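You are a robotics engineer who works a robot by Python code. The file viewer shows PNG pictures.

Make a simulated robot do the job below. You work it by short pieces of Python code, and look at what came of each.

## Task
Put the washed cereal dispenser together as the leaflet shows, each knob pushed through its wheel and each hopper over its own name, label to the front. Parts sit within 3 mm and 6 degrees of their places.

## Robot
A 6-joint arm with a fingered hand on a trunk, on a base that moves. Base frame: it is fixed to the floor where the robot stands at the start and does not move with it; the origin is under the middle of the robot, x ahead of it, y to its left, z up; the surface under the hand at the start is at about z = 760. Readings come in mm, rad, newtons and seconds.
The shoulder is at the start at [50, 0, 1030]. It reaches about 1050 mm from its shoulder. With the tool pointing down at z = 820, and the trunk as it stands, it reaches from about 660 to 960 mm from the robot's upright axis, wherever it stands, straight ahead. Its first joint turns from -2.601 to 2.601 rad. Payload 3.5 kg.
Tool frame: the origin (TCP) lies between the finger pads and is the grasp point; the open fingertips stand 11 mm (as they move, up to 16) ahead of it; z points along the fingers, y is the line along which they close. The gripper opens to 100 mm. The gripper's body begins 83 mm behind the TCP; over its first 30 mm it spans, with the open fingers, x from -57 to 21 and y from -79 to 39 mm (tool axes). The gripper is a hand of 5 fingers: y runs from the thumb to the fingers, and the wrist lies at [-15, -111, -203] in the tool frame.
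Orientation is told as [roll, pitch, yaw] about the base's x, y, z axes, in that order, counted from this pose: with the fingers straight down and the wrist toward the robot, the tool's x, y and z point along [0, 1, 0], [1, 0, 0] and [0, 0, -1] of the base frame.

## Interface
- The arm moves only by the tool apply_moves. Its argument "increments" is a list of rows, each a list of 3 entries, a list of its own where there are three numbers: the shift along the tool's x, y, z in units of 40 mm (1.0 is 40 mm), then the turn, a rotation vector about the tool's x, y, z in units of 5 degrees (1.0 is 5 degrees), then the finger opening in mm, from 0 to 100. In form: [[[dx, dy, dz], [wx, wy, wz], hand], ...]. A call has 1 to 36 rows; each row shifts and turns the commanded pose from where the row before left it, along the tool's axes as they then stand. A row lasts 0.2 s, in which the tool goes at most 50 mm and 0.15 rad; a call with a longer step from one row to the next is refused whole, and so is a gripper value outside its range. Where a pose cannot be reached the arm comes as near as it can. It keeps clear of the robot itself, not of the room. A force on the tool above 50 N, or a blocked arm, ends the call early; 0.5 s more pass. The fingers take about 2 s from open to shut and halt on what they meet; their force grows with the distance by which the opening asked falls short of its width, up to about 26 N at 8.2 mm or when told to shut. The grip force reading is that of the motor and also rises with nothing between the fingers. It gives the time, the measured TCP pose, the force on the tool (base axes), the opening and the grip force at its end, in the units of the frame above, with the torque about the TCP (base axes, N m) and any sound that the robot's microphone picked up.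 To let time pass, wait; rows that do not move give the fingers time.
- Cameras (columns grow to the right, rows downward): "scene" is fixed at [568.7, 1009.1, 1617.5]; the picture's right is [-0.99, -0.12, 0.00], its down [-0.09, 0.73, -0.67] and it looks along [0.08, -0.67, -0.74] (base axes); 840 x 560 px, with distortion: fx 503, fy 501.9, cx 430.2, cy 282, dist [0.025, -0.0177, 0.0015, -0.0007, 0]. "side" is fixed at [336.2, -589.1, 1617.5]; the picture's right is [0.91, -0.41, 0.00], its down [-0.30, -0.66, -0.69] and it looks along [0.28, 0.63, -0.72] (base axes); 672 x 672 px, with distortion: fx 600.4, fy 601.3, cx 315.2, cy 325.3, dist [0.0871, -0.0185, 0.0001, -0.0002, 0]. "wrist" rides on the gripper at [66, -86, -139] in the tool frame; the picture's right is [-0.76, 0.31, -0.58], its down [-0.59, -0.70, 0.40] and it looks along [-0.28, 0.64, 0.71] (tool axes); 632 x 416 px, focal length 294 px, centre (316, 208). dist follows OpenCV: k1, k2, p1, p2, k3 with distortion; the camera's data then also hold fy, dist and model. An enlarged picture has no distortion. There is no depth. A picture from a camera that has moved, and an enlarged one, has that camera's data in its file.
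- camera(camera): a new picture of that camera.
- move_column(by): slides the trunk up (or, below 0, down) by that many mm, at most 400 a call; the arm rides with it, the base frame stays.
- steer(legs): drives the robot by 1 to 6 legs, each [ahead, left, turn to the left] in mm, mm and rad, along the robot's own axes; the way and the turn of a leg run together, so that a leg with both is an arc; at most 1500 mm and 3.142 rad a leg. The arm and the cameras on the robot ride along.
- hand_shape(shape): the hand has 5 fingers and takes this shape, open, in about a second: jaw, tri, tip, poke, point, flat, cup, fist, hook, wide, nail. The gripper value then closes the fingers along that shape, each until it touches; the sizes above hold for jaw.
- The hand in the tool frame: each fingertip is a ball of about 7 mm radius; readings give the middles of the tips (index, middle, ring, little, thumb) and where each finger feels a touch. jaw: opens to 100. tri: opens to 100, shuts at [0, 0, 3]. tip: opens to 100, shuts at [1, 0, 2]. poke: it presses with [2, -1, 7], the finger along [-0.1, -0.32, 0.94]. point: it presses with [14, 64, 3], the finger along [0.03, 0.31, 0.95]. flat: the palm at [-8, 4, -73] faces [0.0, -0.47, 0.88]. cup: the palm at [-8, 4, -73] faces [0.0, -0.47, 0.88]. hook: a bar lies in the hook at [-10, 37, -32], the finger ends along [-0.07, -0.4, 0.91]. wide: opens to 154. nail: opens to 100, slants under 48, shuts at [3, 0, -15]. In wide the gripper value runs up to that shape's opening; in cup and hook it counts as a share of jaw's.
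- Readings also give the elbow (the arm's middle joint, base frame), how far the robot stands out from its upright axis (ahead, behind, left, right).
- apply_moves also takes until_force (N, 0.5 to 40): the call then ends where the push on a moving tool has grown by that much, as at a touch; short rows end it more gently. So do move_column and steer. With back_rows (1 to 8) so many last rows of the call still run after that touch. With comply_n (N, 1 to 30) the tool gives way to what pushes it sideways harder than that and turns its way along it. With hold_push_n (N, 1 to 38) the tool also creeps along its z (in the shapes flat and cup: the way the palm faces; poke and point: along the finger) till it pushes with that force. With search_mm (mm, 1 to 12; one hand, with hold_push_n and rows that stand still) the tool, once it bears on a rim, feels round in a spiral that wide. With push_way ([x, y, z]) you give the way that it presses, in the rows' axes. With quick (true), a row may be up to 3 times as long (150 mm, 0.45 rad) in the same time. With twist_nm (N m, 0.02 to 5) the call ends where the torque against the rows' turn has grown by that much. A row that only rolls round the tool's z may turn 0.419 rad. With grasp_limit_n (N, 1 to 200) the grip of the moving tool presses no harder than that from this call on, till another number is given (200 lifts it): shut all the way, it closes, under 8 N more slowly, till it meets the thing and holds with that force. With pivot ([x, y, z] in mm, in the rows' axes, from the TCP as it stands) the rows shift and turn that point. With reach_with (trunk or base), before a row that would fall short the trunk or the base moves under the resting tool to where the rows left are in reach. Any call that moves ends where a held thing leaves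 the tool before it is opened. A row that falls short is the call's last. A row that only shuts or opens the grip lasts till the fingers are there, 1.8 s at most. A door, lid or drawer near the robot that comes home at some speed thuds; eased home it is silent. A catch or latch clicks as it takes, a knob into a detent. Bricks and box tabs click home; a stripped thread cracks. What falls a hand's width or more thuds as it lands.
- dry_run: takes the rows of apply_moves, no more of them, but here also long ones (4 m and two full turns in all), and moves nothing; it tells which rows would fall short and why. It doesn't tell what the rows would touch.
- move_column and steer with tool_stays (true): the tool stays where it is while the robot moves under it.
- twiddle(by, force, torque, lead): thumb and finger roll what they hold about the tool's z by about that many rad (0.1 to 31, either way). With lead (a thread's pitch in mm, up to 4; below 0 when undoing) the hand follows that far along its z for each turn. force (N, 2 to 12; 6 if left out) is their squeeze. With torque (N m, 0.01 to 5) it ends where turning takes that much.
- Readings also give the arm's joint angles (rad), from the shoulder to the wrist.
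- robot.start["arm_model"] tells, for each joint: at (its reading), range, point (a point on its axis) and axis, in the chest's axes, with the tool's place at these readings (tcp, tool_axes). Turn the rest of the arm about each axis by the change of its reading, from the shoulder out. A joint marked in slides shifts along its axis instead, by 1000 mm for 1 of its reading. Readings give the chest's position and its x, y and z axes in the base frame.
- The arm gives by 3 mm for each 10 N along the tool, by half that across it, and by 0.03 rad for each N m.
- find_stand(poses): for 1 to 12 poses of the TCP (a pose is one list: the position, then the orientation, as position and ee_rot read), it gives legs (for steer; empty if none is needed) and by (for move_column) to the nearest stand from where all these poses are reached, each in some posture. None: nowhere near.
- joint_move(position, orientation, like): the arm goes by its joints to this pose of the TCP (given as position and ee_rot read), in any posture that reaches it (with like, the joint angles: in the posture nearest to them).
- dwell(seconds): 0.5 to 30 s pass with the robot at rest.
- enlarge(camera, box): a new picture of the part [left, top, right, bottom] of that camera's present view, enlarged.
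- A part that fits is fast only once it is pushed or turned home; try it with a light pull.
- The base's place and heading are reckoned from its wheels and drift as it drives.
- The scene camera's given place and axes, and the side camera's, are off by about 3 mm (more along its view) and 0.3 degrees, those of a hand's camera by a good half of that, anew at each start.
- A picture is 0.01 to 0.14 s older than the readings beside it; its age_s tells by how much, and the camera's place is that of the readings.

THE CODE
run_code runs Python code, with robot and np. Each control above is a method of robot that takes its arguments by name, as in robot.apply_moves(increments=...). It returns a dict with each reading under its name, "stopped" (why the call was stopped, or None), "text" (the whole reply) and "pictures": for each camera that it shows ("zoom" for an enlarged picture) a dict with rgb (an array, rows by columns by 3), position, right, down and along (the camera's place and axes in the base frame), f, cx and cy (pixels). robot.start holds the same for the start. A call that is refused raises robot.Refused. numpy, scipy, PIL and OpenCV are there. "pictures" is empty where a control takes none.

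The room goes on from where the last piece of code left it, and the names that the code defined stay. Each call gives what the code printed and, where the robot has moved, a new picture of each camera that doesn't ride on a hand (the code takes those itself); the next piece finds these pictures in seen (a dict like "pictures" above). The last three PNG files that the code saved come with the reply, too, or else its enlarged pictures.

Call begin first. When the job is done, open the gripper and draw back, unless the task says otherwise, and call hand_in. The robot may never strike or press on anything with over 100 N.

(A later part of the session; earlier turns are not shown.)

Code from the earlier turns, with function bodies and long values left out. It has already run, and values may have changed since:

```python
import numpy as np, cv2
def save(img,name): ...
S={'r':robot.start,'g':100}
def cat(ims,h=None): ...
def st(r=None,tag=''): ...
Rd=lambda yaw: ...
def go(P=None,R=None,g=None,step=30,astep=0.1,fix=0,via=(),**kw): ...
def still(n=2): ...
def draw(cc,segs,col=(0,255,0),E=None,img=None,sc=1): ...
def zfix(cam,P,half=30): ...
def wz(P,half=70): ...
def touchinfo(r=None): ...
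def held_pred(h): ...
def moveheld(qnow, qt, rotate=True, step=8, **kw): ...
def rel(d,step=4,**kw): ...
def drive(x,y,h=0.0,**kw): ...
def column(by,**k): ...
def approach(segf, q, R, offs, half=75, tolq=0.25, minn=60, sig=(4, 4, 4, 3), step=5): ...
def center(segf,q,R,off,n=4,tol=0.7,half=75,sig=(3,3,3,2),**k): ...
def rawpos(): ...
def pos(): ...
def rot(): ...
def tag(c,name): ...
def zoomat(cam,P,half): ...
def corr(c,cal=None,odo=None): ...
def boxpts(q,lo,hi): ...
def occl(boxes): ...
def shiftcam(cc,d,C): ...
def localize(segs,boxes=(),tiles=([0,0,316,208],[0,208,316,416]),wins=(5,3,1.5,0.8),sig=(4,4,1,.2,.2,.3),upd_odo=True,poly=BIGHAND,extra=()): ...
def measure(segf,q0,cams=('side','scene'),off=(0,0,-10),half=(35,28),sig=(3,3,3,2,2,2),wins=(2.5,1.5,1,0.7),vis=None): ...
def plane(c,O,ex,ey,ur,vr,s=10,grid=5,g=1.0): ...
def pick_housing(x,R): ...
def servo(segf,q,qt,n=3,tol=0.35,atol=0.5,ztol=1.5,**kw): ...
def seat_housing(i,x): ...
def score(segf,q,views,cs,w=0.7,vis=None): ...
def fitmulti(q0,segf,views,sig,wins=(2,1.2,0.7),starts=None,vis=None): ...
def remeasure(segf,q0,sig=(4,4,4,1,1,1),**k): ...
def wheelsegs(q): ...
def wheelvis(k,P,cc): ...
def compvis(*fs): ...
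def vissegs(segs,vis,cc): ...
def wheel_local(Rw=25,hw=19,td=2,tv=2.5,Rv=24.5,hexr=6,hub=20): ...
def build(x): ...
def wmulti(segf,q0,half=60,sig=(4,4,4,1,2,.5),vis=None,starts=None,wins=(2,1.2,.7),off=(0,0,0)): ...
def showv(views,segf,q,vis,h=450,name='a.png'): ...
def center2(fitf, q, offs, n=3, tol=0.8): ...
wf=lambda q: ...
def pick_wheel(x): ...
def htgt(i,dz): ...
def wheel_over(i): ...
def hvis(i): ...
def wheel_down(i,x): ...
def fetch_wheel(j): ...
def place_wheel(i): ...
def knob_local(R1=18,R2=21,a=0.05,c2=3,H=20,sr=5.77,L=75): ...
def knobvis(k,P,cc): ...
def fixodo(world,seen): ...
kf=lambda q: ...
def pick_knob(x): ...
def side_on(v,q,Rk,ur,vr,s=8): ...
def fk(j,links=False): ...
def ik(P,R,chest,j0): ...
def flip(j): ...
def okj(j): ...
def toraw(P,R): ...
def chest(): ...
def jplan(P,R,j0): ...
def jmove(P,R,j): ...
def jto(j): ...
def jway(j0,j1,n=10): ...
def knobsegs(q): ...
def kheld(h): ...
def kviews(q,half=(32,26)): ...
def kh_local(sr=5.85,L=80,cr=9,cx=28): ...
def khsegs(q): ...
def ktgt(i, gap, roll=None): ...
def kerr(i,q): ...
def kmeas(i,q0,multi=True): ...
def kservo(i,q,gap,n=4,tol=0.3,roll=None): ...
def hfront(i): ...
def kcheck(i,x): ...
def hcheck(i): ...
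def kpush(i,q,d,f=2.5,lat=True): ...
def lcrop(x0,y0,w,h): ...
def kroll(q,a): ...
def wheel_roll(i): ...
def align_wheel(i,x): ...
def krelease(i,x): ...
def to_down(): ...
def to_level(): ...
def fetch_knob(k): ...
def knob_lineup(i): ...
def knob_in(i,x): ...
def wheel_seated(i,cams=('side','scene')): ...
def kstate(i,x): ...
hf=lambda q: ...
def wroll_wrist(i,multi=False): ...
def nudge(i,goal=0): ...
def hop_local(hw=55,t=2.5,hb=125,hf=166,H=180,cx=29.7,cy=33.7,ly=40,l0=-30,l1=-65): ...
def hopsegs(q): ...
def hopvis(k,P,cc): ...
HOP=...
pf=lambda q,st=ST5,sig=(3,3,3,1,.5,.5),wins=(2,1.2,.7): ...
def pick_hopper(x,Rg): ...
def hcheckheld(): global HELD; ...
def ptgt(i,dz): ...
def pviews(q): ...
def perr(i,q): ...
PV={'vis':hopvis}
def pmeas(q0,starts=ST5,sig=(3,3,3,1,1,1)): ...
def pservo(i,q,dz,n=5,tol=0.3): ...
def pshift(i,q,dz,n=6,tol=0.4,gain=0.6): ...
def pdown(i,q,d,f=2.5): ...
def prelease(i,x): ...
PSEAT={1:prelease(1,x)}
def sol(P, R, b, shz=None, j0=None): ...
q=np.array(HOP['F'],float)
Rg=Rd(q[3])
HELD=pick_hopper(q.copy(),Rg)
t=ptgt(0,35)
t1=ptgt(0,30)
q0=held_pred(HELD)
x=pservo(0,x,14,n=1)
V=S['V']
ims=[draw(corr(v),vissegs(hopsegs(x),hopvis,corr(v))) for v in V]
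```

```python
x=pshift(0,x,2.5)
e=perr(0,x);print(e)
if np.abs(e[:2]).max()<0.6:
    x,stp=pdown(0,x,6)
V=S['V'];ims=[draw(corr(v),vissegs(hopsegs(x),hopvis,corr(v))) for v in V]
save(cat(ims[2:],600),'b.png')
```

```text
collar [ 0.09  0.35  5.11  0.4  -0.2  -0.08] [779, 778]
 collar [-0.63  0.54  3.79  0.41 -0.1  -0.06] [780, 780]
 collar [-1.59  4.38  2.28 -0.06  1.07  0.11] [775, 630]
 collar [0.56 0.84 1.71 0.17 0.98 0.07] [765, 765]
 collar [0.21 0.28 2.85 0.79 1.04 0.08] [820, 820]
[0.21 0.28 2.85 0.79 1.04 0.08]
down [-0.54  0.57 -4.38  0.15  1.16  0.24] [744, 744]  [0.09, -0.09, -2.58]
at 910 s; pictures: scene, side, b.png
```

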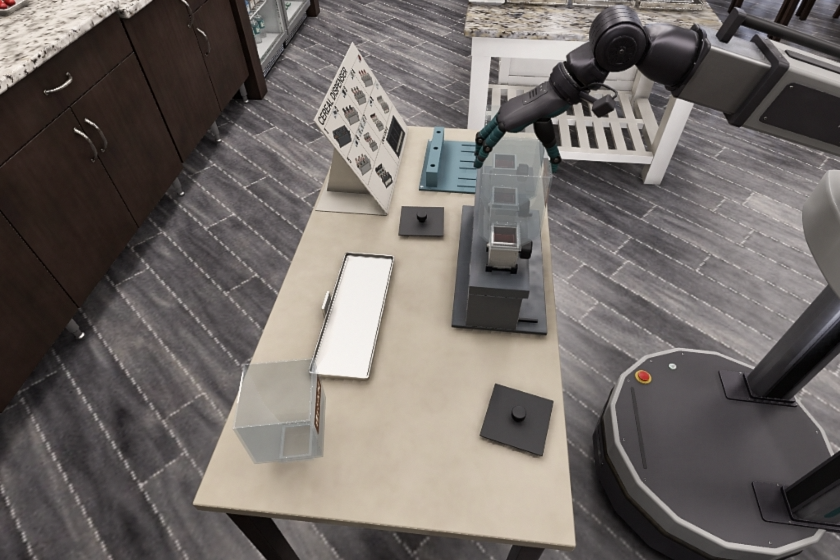

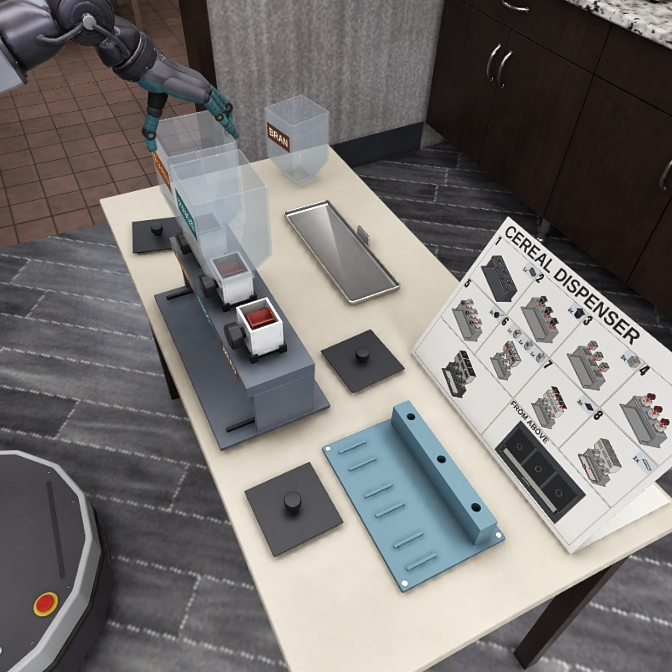

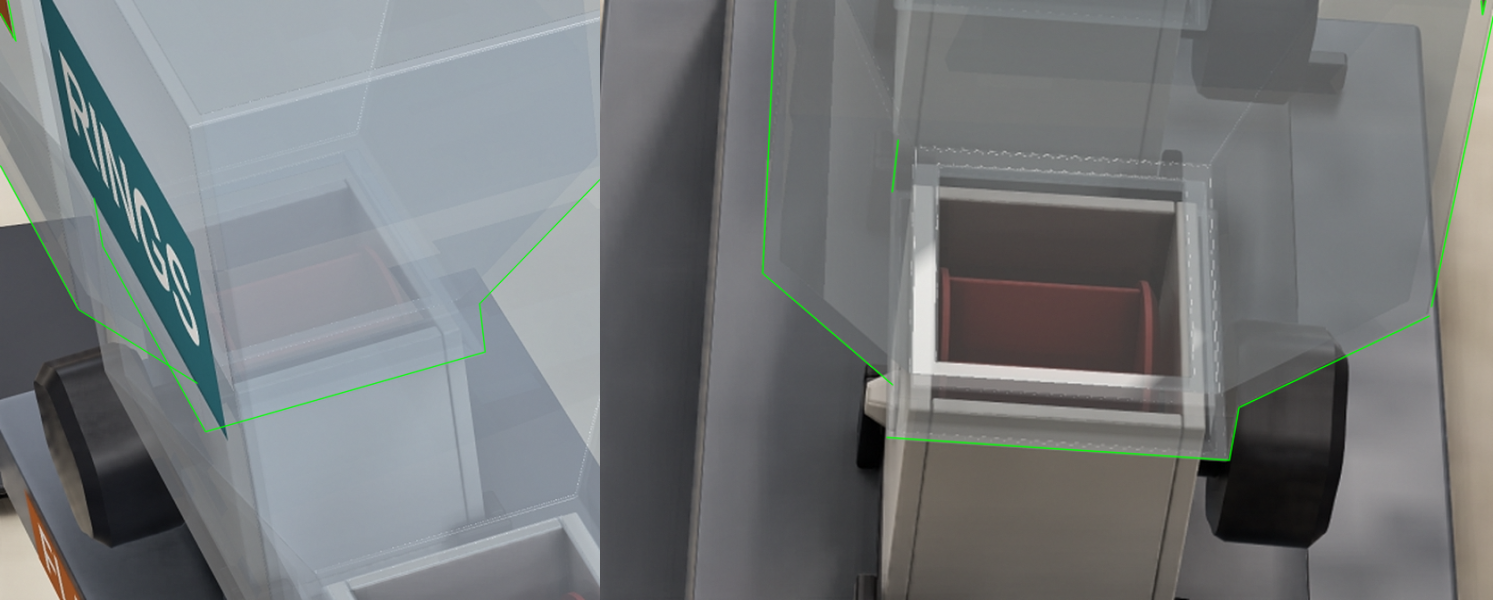

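```python
x,stp=pdown(0,x,10,f=3.5)
V=S['V'];ims=[draw(corr(v),vissegs(hopsegs(x),hopvis,corr(v))) for v in V]
save(cat(ims[2:],600),'b.png');print(S['r']['wrist_torque'],touchinfo()[-1])
```

```text
down [-0.37  0.73 -9.39  0.37  0.69  0.32] [761, 760] stop [-0.07, 0.02, -1.54]
[0.0, -0.02, -0.02] touch: [[7.7, 53.8, -10.7], [-11.1, 53.7, -11.2], [-27.8, 53.6, -10.7], -, [0.0, -55.8, 0.1]]
at 913 s; pictures: scene, side, b.png
```

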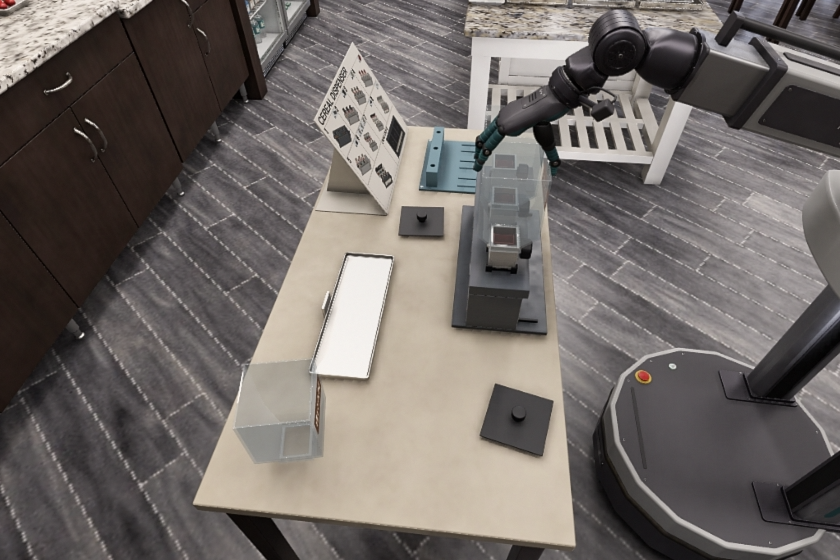

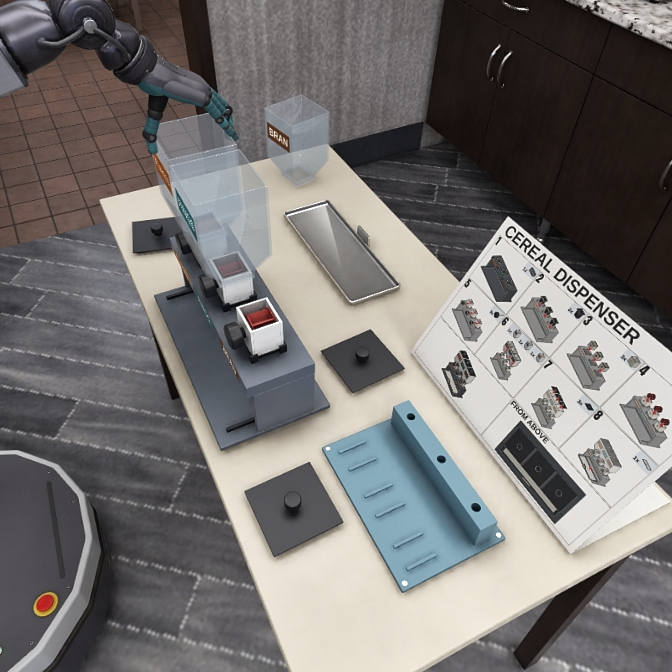

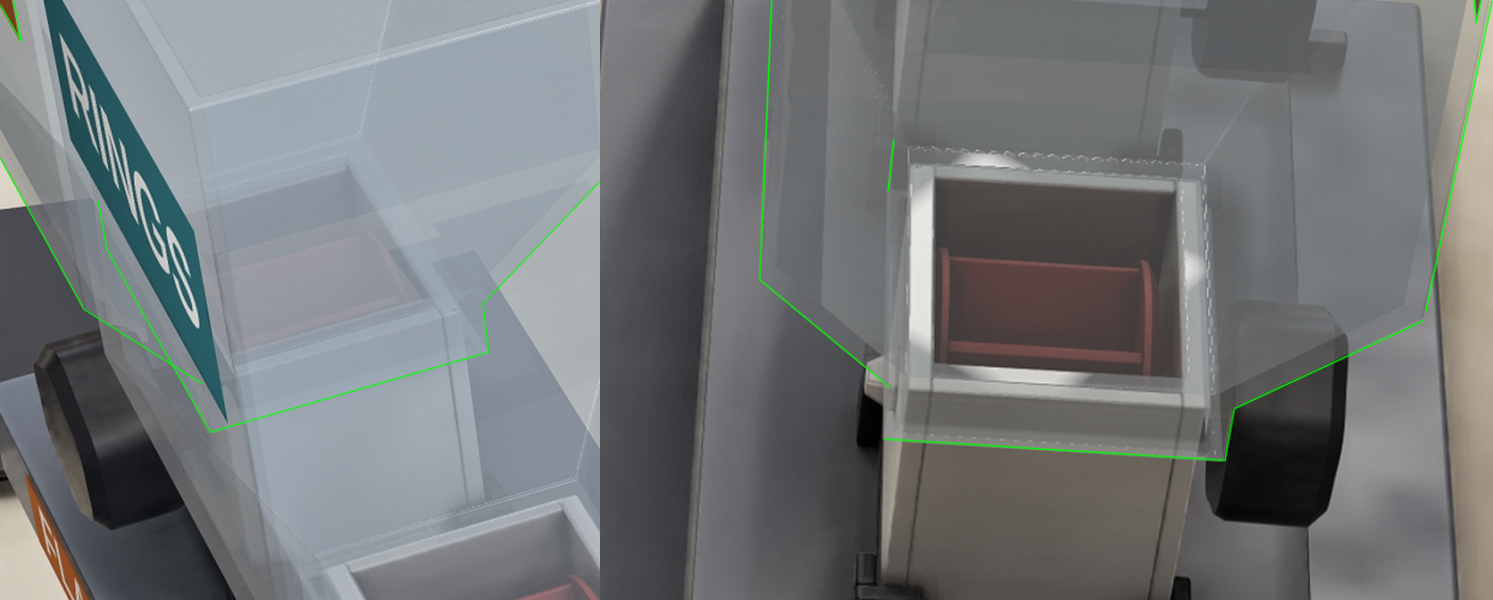

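```python
PSEAT[0]=prelease(0,x);print(PSEAT)
```

```text
fingertips: [[6.5, 75.0, -12.7], [-11.6, 75.2, -9.0], [-27.5, 75.5, -12.8], [-45.3, 70.4, -35.3], [-1.2, -77.9, -8.9]]
 p [521.8, 287.6, 1149.5] e [-0.5 -0.3  2.5] F [0.0, 0.8, 0.3] op 138.2 gf 0.0 stop None
final [-0.38  0.2  -9.83  0.54  0.04 -0.02] [-0.51 -0.35  0.04  0.8   0.04 -0.02] [910, 910]
{1: array([ 521.76,  157.08, 1134.68,    1.57,    0.02,    0.02]), 0: array([ 517.72,  282.15, 1134.59,    2.38,    0.04,   -0.02])}
at 922 s; pictures: scene, side, a.png
```

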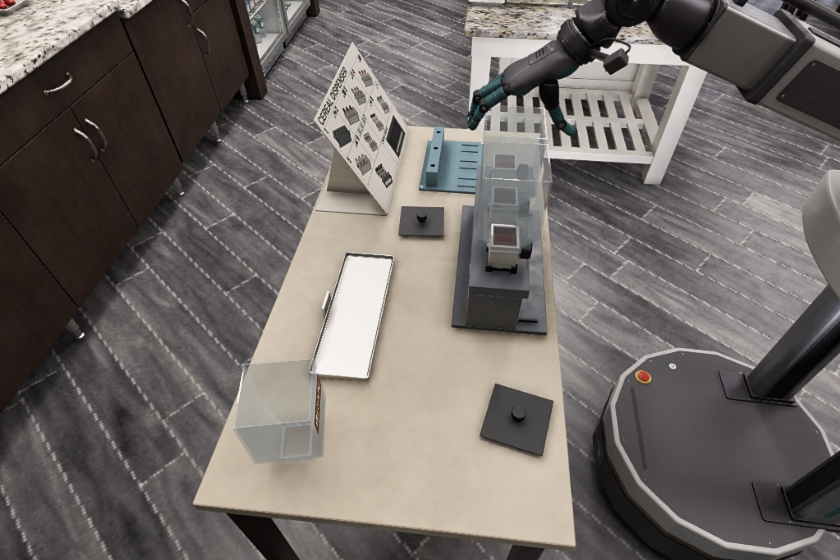

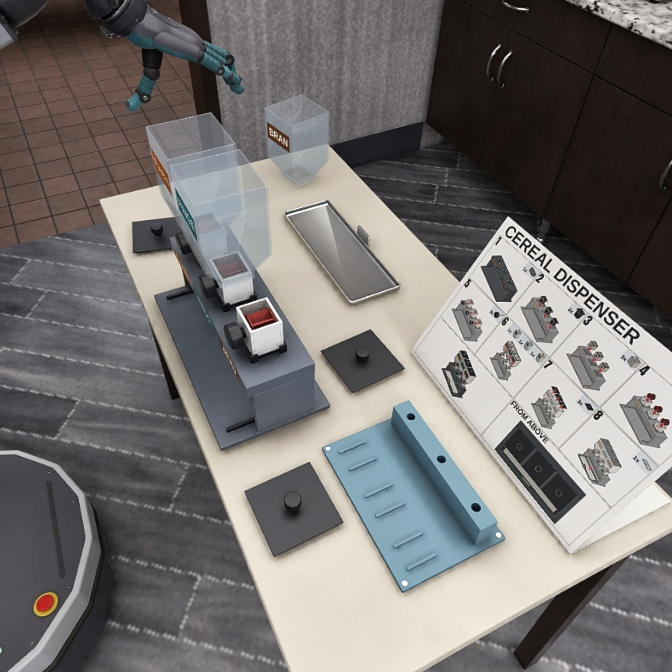

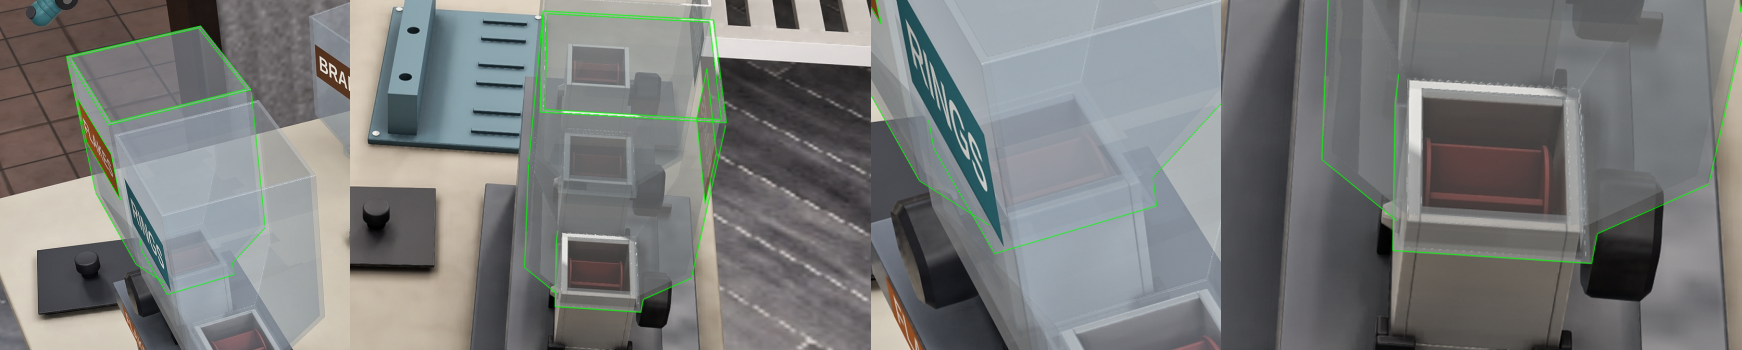

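```python
go([560,480,1200],Rd(5),g=140)
drive(-40,450,0)
q=np.array(HOP['B'],float);print(q);Rg=Rd(q[3])
go(q[:3]+[0,0,130],Rg,g=140);st()
V=[zfix('side',q[:3]-[0,0,90],85),zfix('scene',q[:3]-[0,0,90],110),wz(q[:3]-[0,0,30],120)]
showv(V,hopsegs,q,hopvis,h=400)
```

```text
base [-34.6  457.3   -0.01] None
[849.95 647.48 938.11  13.42   0.04  -0.02]
 p [853.0, 644.9, 1065.4] e [-0.1  0.1 13.1] F [0.4, 0.9, -0.5] op 139.0 gf 0.0 stop None
at 928 s; pictures: scene, side, a.png
```

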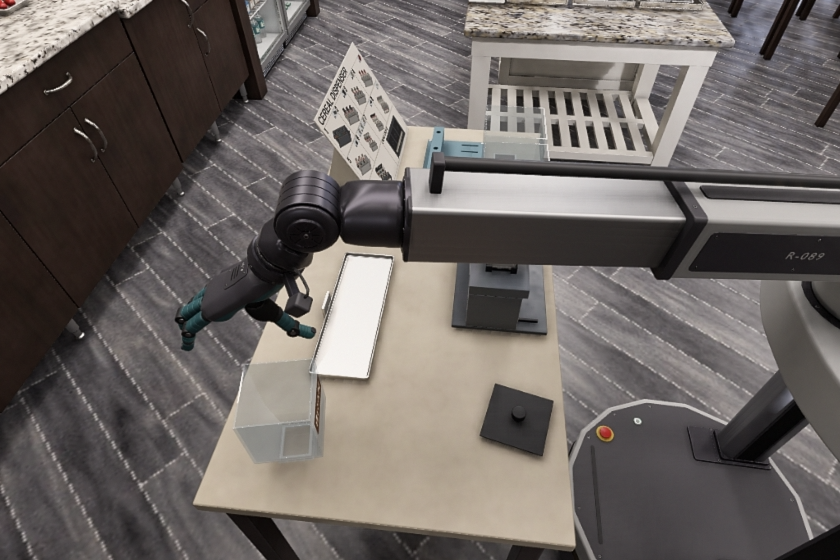

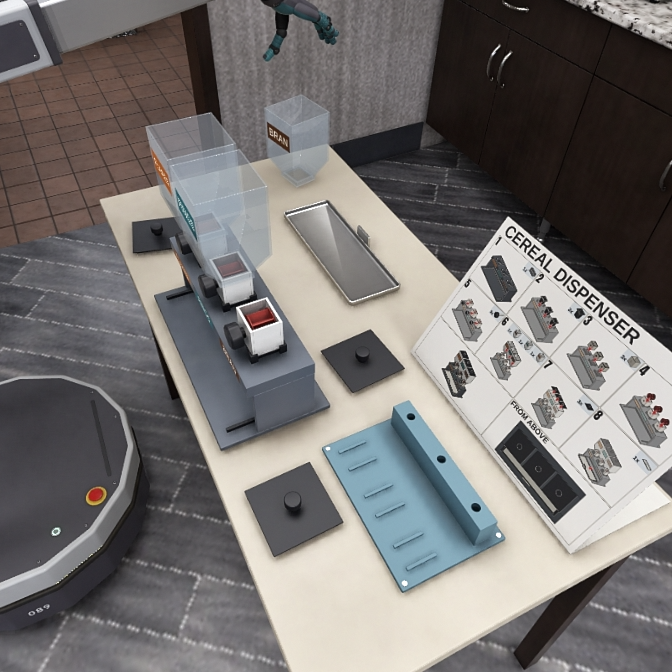

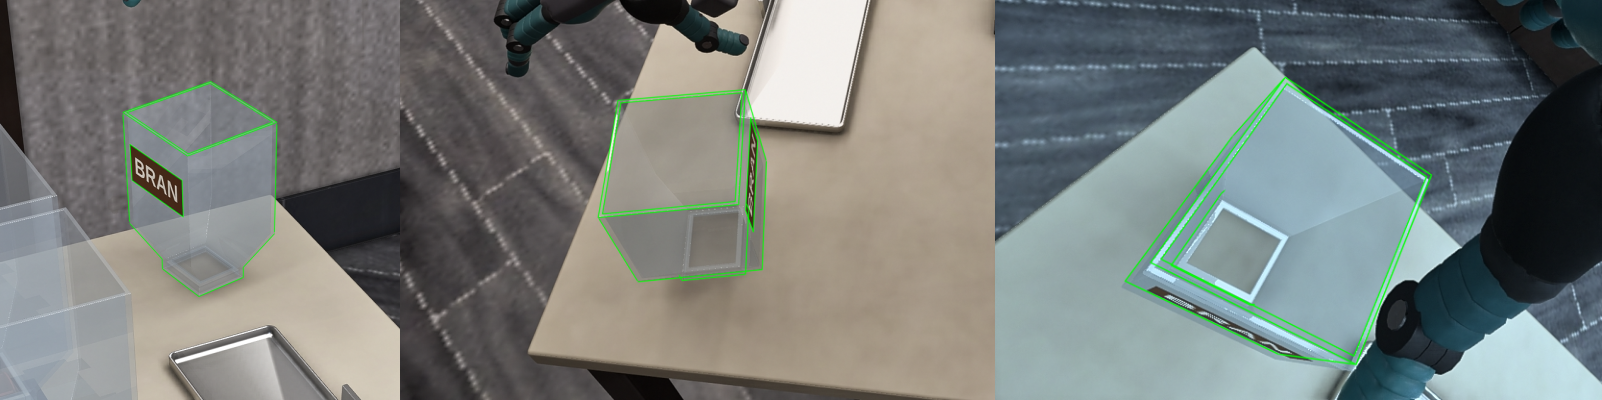

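```python
go(q[:3]+Rg@[10,0,0]+[0,0,45],Rg,step=15);still(2)
x=pf(q,st=None,sig=(6,6,3,1.5,.3,.3),wins=(4,2,1.2,.7));print(x,x-q,S['wq'],S['sc'])
showv([S['w']],hopsegs,x,hopvis,h=600)
```

```text
[846.83 646.44 936.83  13.52   0.11  -0.01] [-3.12 -1.04 -1.27  0.1   0.07  0.  ] (383, 0.15) [269, 269, 234, 183, 168, 166, 166, 165, 164, 157, 134]
at 930 s; pictures: scene, side, a.png
```

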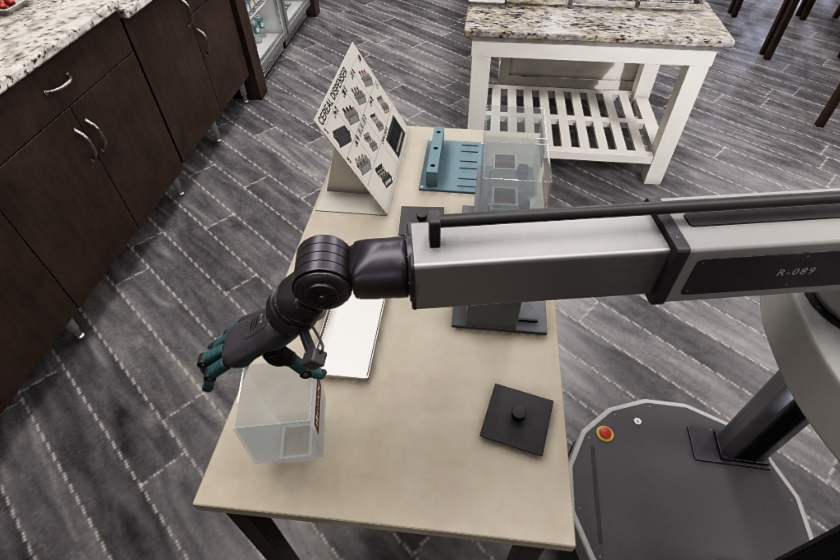

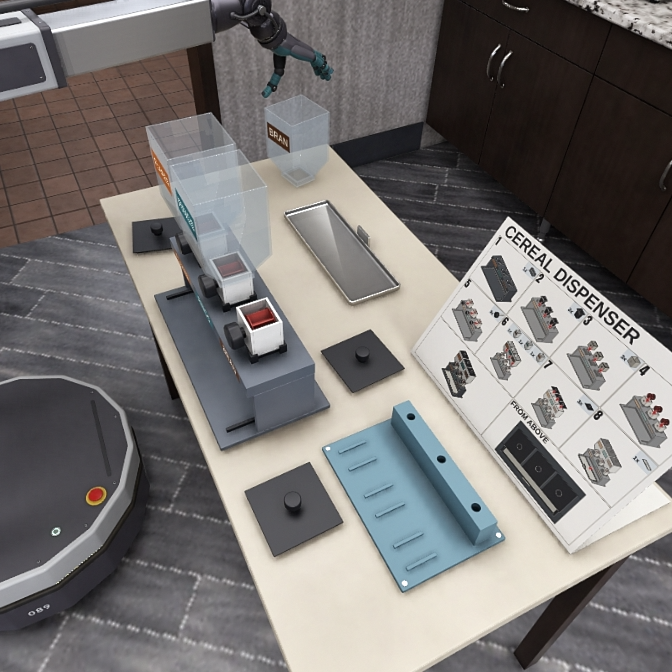

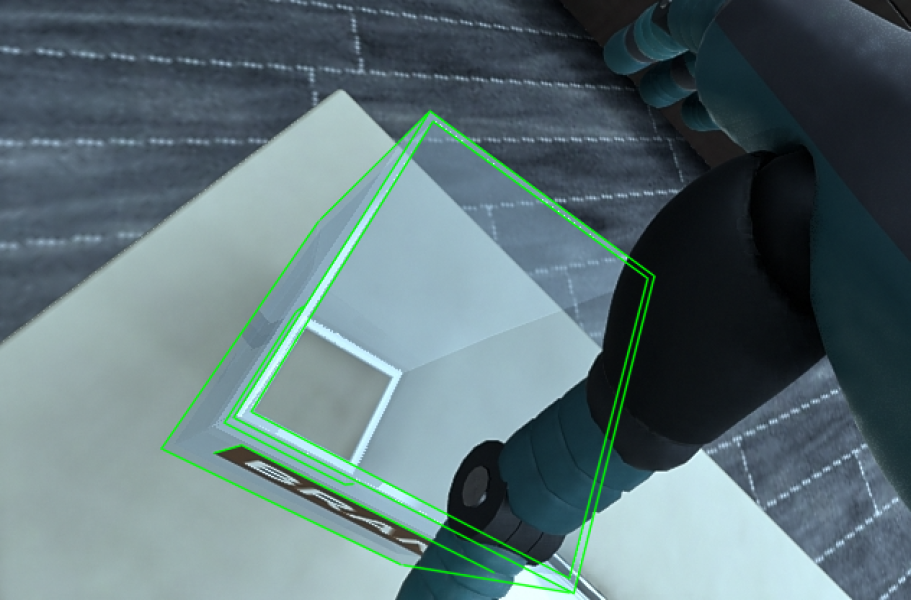

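```python
fixodo(q,x)
HELD=pick_hopper(q.copy(),Rg)
if abs(HELD[0][2]+11)<3:
    rel([0,0,40],step=8);rel([0,0,225],step=18);hcheckheld()
    go([800,600,1200],Rd(1.5),step=15,astep=.05);hcheckheld()
showv([S['w']],hopsegs,held_pred(HELD),hopvis,h=500)
```

```text
c [ 0.23 -0.08  0.46] (444, 0.11)
 p [846.6, 652.9, 929.0] e [ 0.1 -0.1 13.5] F [0.7, 0.9, 4.6] op 107.9 gf 15.9 stop None
['fingertips: [[5.5, 60.9, -2.8], [-10.8, 60.0, 1.3], [-28.3, 61.4, -2.9], [-44.0, 53.5, -19.8], [0.0, -60.9, 1.3]]', 'touch: [[6.7, 54.2, -10.9], [-11.5, 53.9, 0.2], [-28.6, 54.0, -11.4], -, [0.0, -56.5, 0.5]]']
[ -7.39  -1.09 -10.01] [13.24  0.13 -0.18] (441, 0.15)
[0.24, 0.0, -2.31] [0.0, 0.05, 0.01]
[ -6.84  -0.13 -11.59] [13.53  0.16 -0.38] (433, 0.14)
 p [845.0, 652.0, 937.3] e [ 0.2 -0.1 13.4] F [0.4, 1.0, -1.3] op 107.6 gf 15.8 stop None
touch: [[6.6, 54.1, -11.3], [-11.2, 53.6, -0.8], [-27.8, 54.3, -11.4], -, [-0.1, -56.5, 0.0]]
held [-7.36  0.35 -9.37] [ 0.39  0.14 -0.24] (443, 0.12) touch: [[7.4, 53.6, -11.1], [-10.9, 54.1, -0.5], [-26.9, 54.5, -11.1], -, [0.2, -56.3, 0.0]] 16.4
held [-6.88  0.   -8.66] [0.88 0.06 0.06] (442, 0.14) touch: [[7.0, 54.0, -11.6], [-11.4, 53.8, -0.8], [-28.2, 53.9, -10.7], -, [-0.2, -55.8, -0.1]] 15.6
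at 948 s; pictures: scene, side, a.png
```

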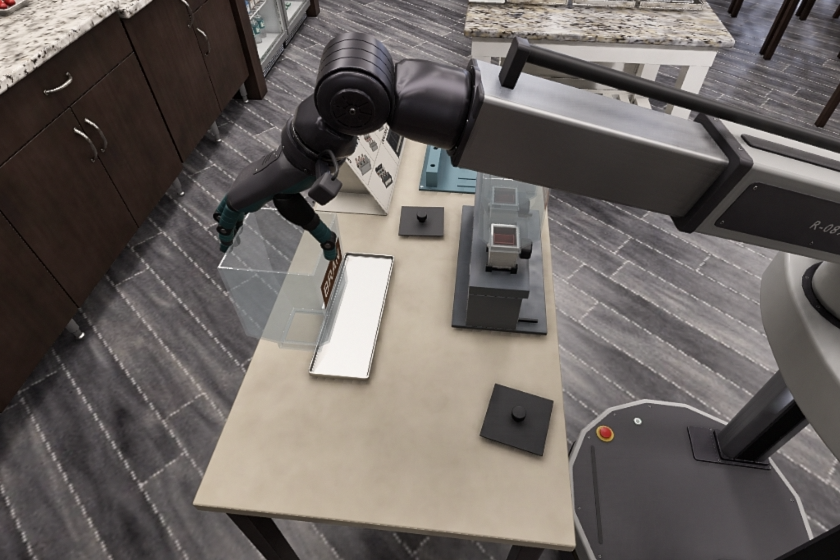

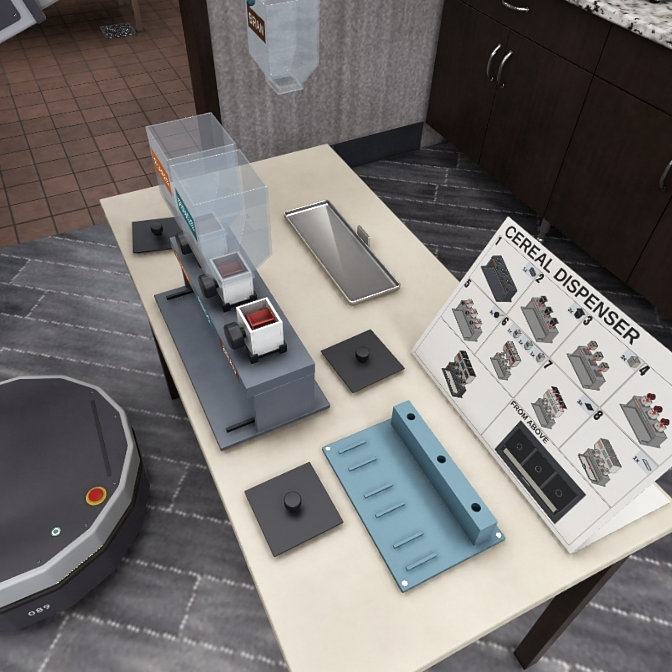

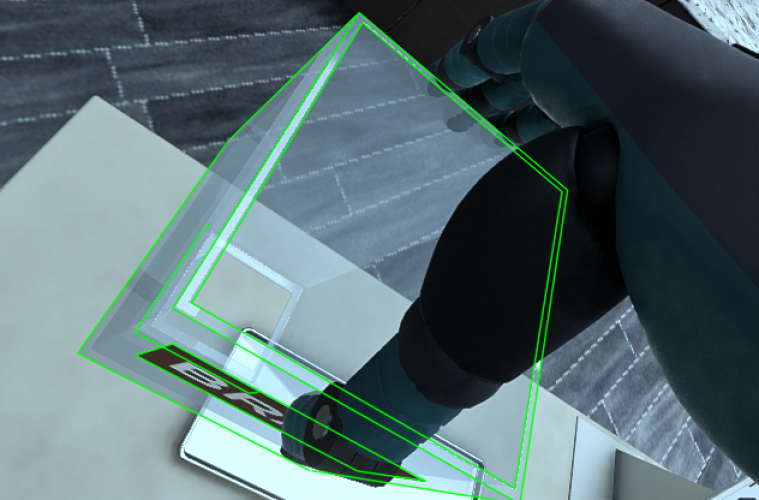

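```python
drive(-135,60,0);hcheckheld();st()
qn=held_pred(HELD);t1=ptgt(2,45);t1[0]=qn[0]-10;t1[1]-=40
moveheld(qn,t1,step=15,astep=.05);hcheckheld()
q0=held_pred(HELD);V=pviews(q0);x,_=fitmulti(q0,hopsegs,V,(5,5,5,1.5,1.5,1.5),wins=(3,2,1.2,.7),vis=hopvis)
print(x-q0,perr(2,x),S['sc'])
showv(V[:2],hopsegs,x,hopvis,h=450)
```

```text
base [-130.7   54.3    0. ] None
held [-6.59  0.09 -8.48] [ 0.32  0.08 -0.29] (413, 0.19) touch: [[7.3, 53.7, -10.9], [-11.1, 54.5, -0.6], [-26.8, 53.5, -9.4], -, [-0.6, -56.3, -1.5]] 16.1
 p [707.3, 202.1, 1197.7] e [-0.2  0.2  2.1] F [-0.1, -0.4, -2.3] op 107.7 gf 16.1 stop None
held [-8.69  0.08 -9.36] [-0.32 -0.01 -0.15] (406, 0.18) touch: [[6.7, 53.8, -10.5], [-10.4, 54.2, -0.6], [-27.1, 54.2, -10.1], -, [0.0, -55.2, -1.1]] 16.1
[-5.41 -3.14 -1.65 -0.13 -0.29 -0.01] [165.31 -51.77  44.72  -0.06  -0.41  -0.12] [887, 560, 482, 426, 415, 392, 387, 325, 307, 302, 257]
at 954 s; pictures: scene, side, a.png
```

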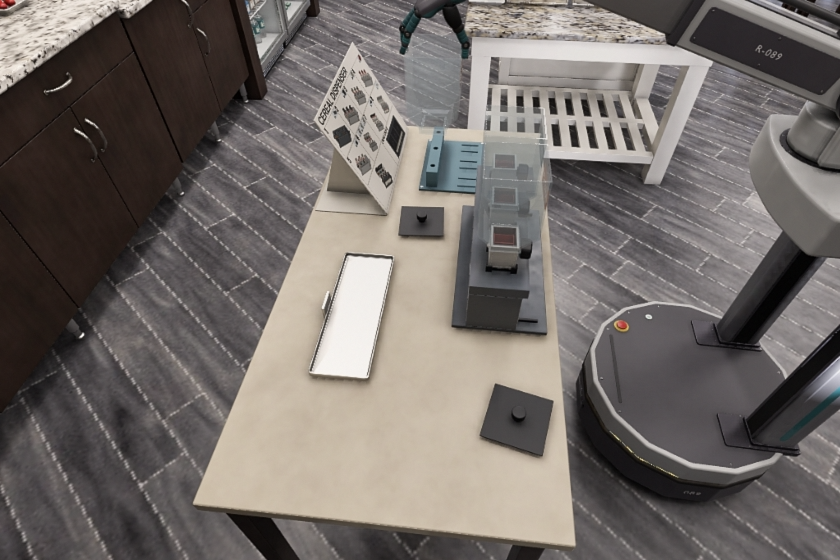

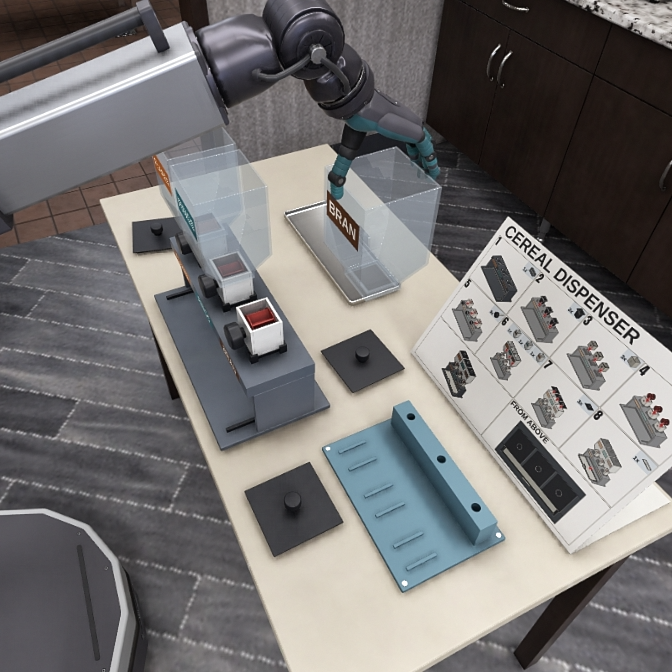

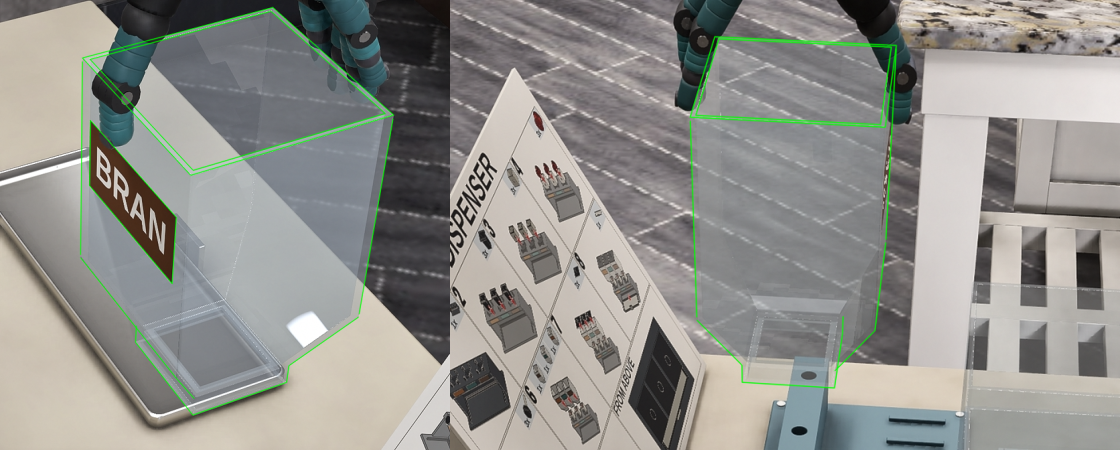

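```python
fixodo(x,q0)
t1=ptgt(2,32);t1[1]-=30
moveheld(held_pred(HELD),t1,step=15,astep=.05);still(2)
q0=held_pred(HELD);V=pviews(q0);x,_=fitmulti(q0,hopsegs,V,(5,5,5,1.5,1.5,1.5),wins=(3,2,1.2,.7),vis=hopvis)
print(x-q0,perr(2,x),S['sc'])
x=pservo(2,x,14,n=1)
V=S['V'];ims=[draw(corr(v),vissegs(hopsegs(x),hopvis,corr(v))) for v in V]
save(cat(ims[:2],500),'a.png');save(cat(ims[2:],500),'b.png')
```

```text
[-0.92 -1.74 -0.7  -0.08 -0.03  0.07] [ -1.78 -30.57  30.95  -0.01  -0.38   0.18] [692, 691, 691, 690, 689, 472, 440, 433, 398, 366, 346]
 collar [ 0.94  0.3  15.4  -0.31 -0.3   0.21] [733, 726, 721] [-0.5, -0.2, -2.8]
at 961 s; pictures: scene, side, a.png, b.png
```

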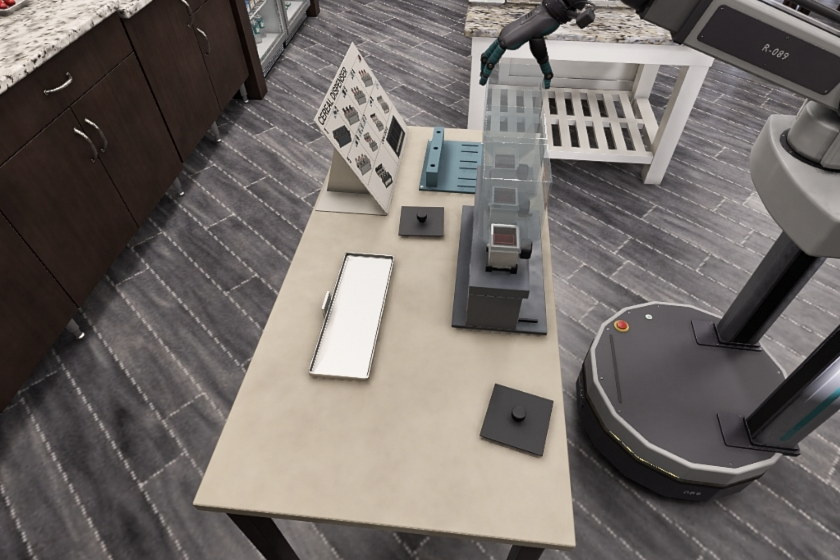

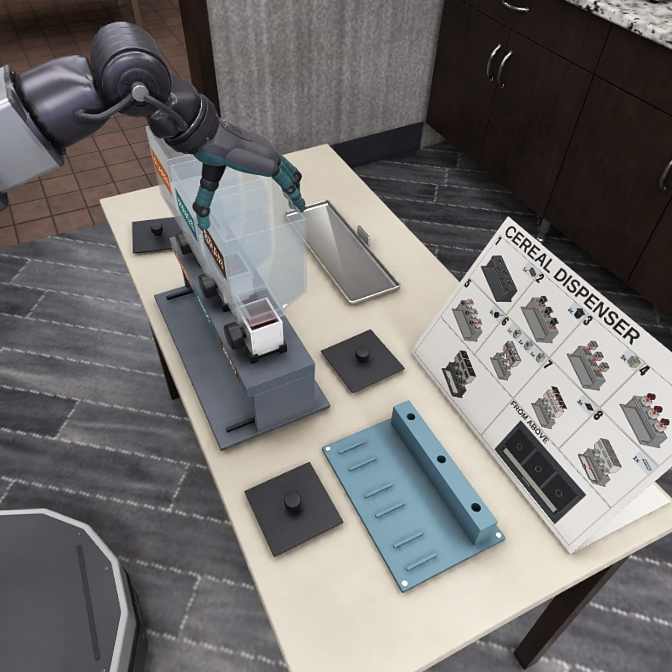

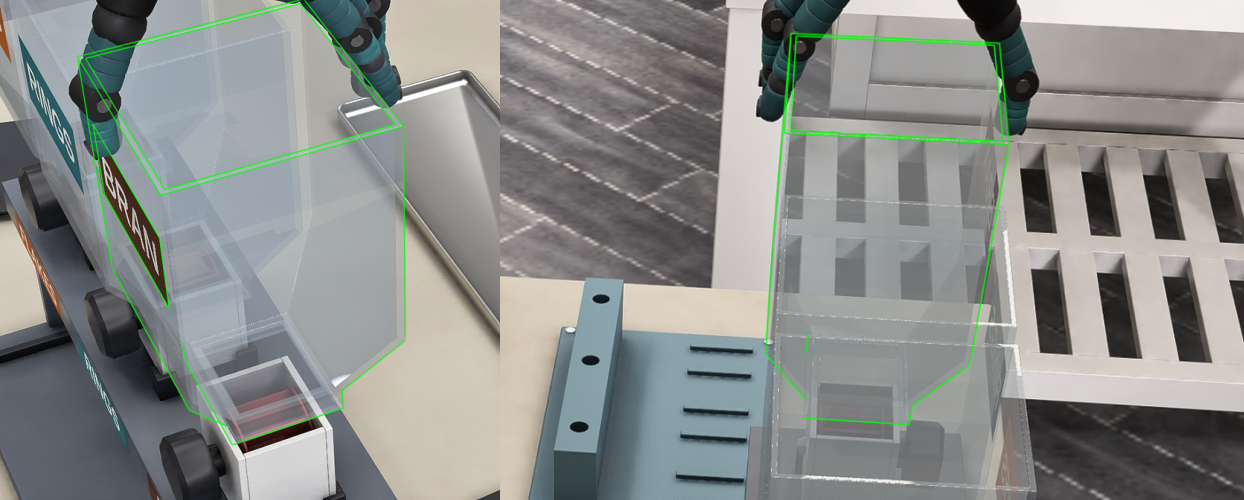

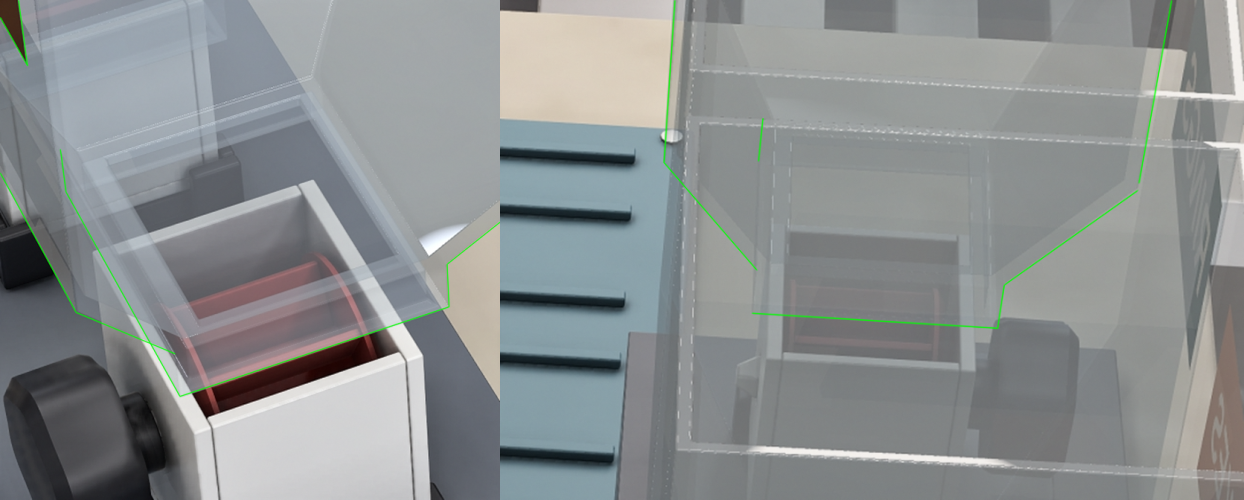

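```python
x=pshift(2,x,3.0,n=8)
e=perr(2,x);print(e)
if np.abs(e[:2]).max()<0.6:
    x,stp=pdown(2,x,6.5)
V=S['V'];ims=[draw(corr(v),vissegs(hopsegs(x),hopvis,corr(v))) for v in V]
save(cat(ims[2:],500),'b.png')
```

```text
collar [-0.42  0.92  4.97 -0.29 -0.27  0.25] [716, 715]
 collar [-0.73  0.31  2.98 -0.27 -0.25  0.27] [710, 709]
 collar [ 0.17 -0.15  3.61 -0.48 -0.26  0.26] [664, 659]
[ 0.17 -0.15  3.61 -0.48 -0.26  0.26]
down [ 0.41 -0.24 -2.94  0.26 -0.3   0.33] [766, 763]  [0.03, -0.1, -2.46]
at 967 s; pictures: scene, side, b.png
```

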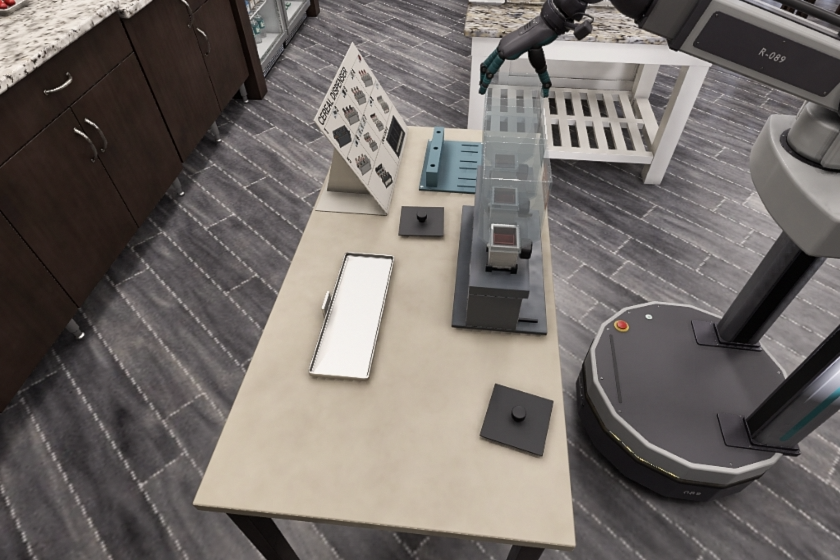

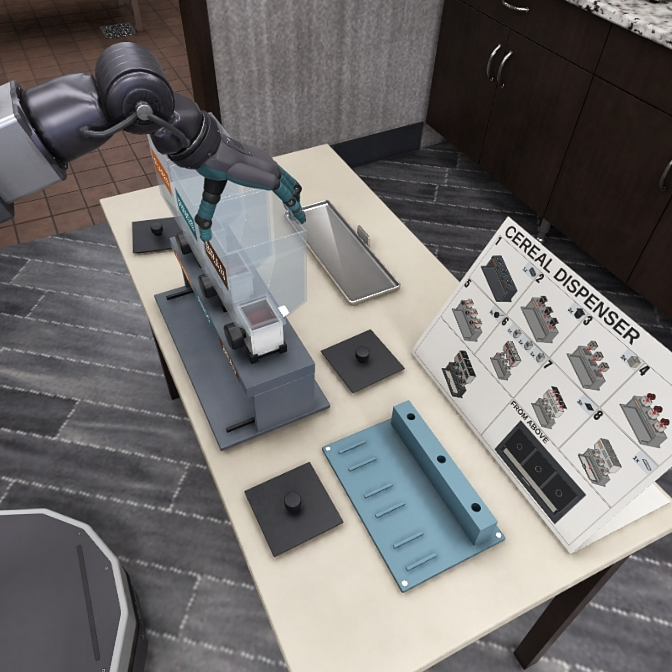

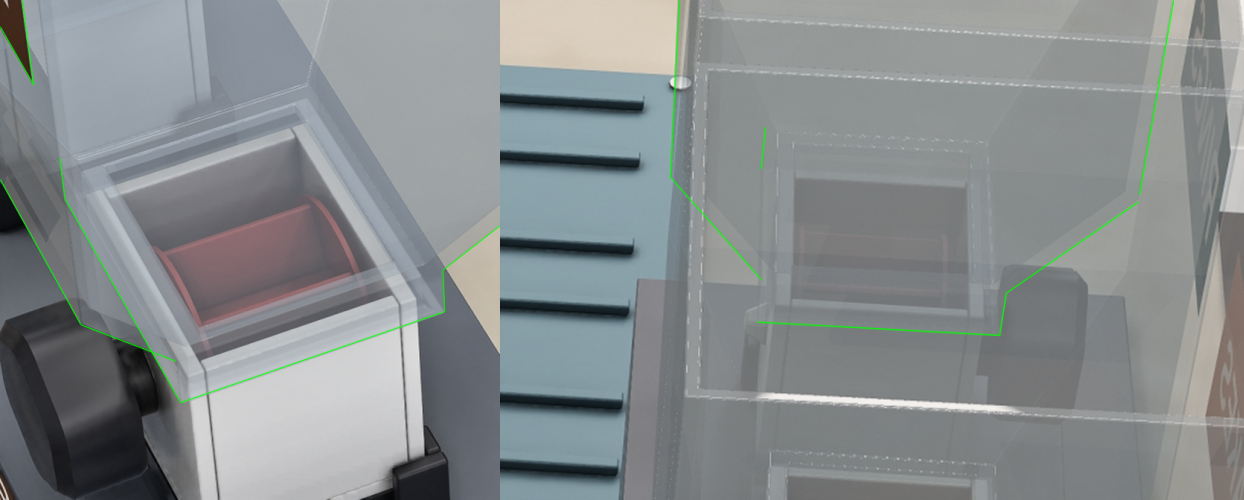

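```python
x,stp=pdown(2,x,12,f=3.5)
if stp and perr(2,x)[2]<-9:
    PSEAT[2]=prelease(2,x);print(PSEAT)
else:
    V=S['V'];ims=[draw(corr(v),vissegs(hopsegs(x),hopvis,corr(v))) for v in V];save(cat(ims[2:],500),'b.png')
```

```text
down [ 0.51 -0.18 -9.9  -0.58  0.14  0.21] [791, 791] stop [-0.17, -0.19, -1.82]
fingertips: [[5.7, 74.3, -13.5], [-10.5, 76.2, -8.9], [-28.1, 75.9, -12.4], [-45.5, 70.4, -34.9], [0.0, -78.8, -9.3]]
 p [530.4, 41.1, 1149.8] e [-1.6  0.2  2.2] F [0.2, -0.4, 0.3] op 138.3 gf 0.0 stop None
final [ 0.66 -0.4  -9.99 -0.27  0.01 -0.02] [ 1.2  -0.85  0.05 -0.12  0.01 -0.02] [855, 855]
{1: array([ 521.76,  157.08, 1134.68,    1.57,    0.02,    0.02]), 0: array([ 517.72,  282.15, 1134.59,    2.38,    0.04,   -0.02]), 2: array([ 526.3 ,   31.74, 1134.59,    1.45,    0.01,   -0.02])}
at 981 s; pictures: scene, side, a.png
```

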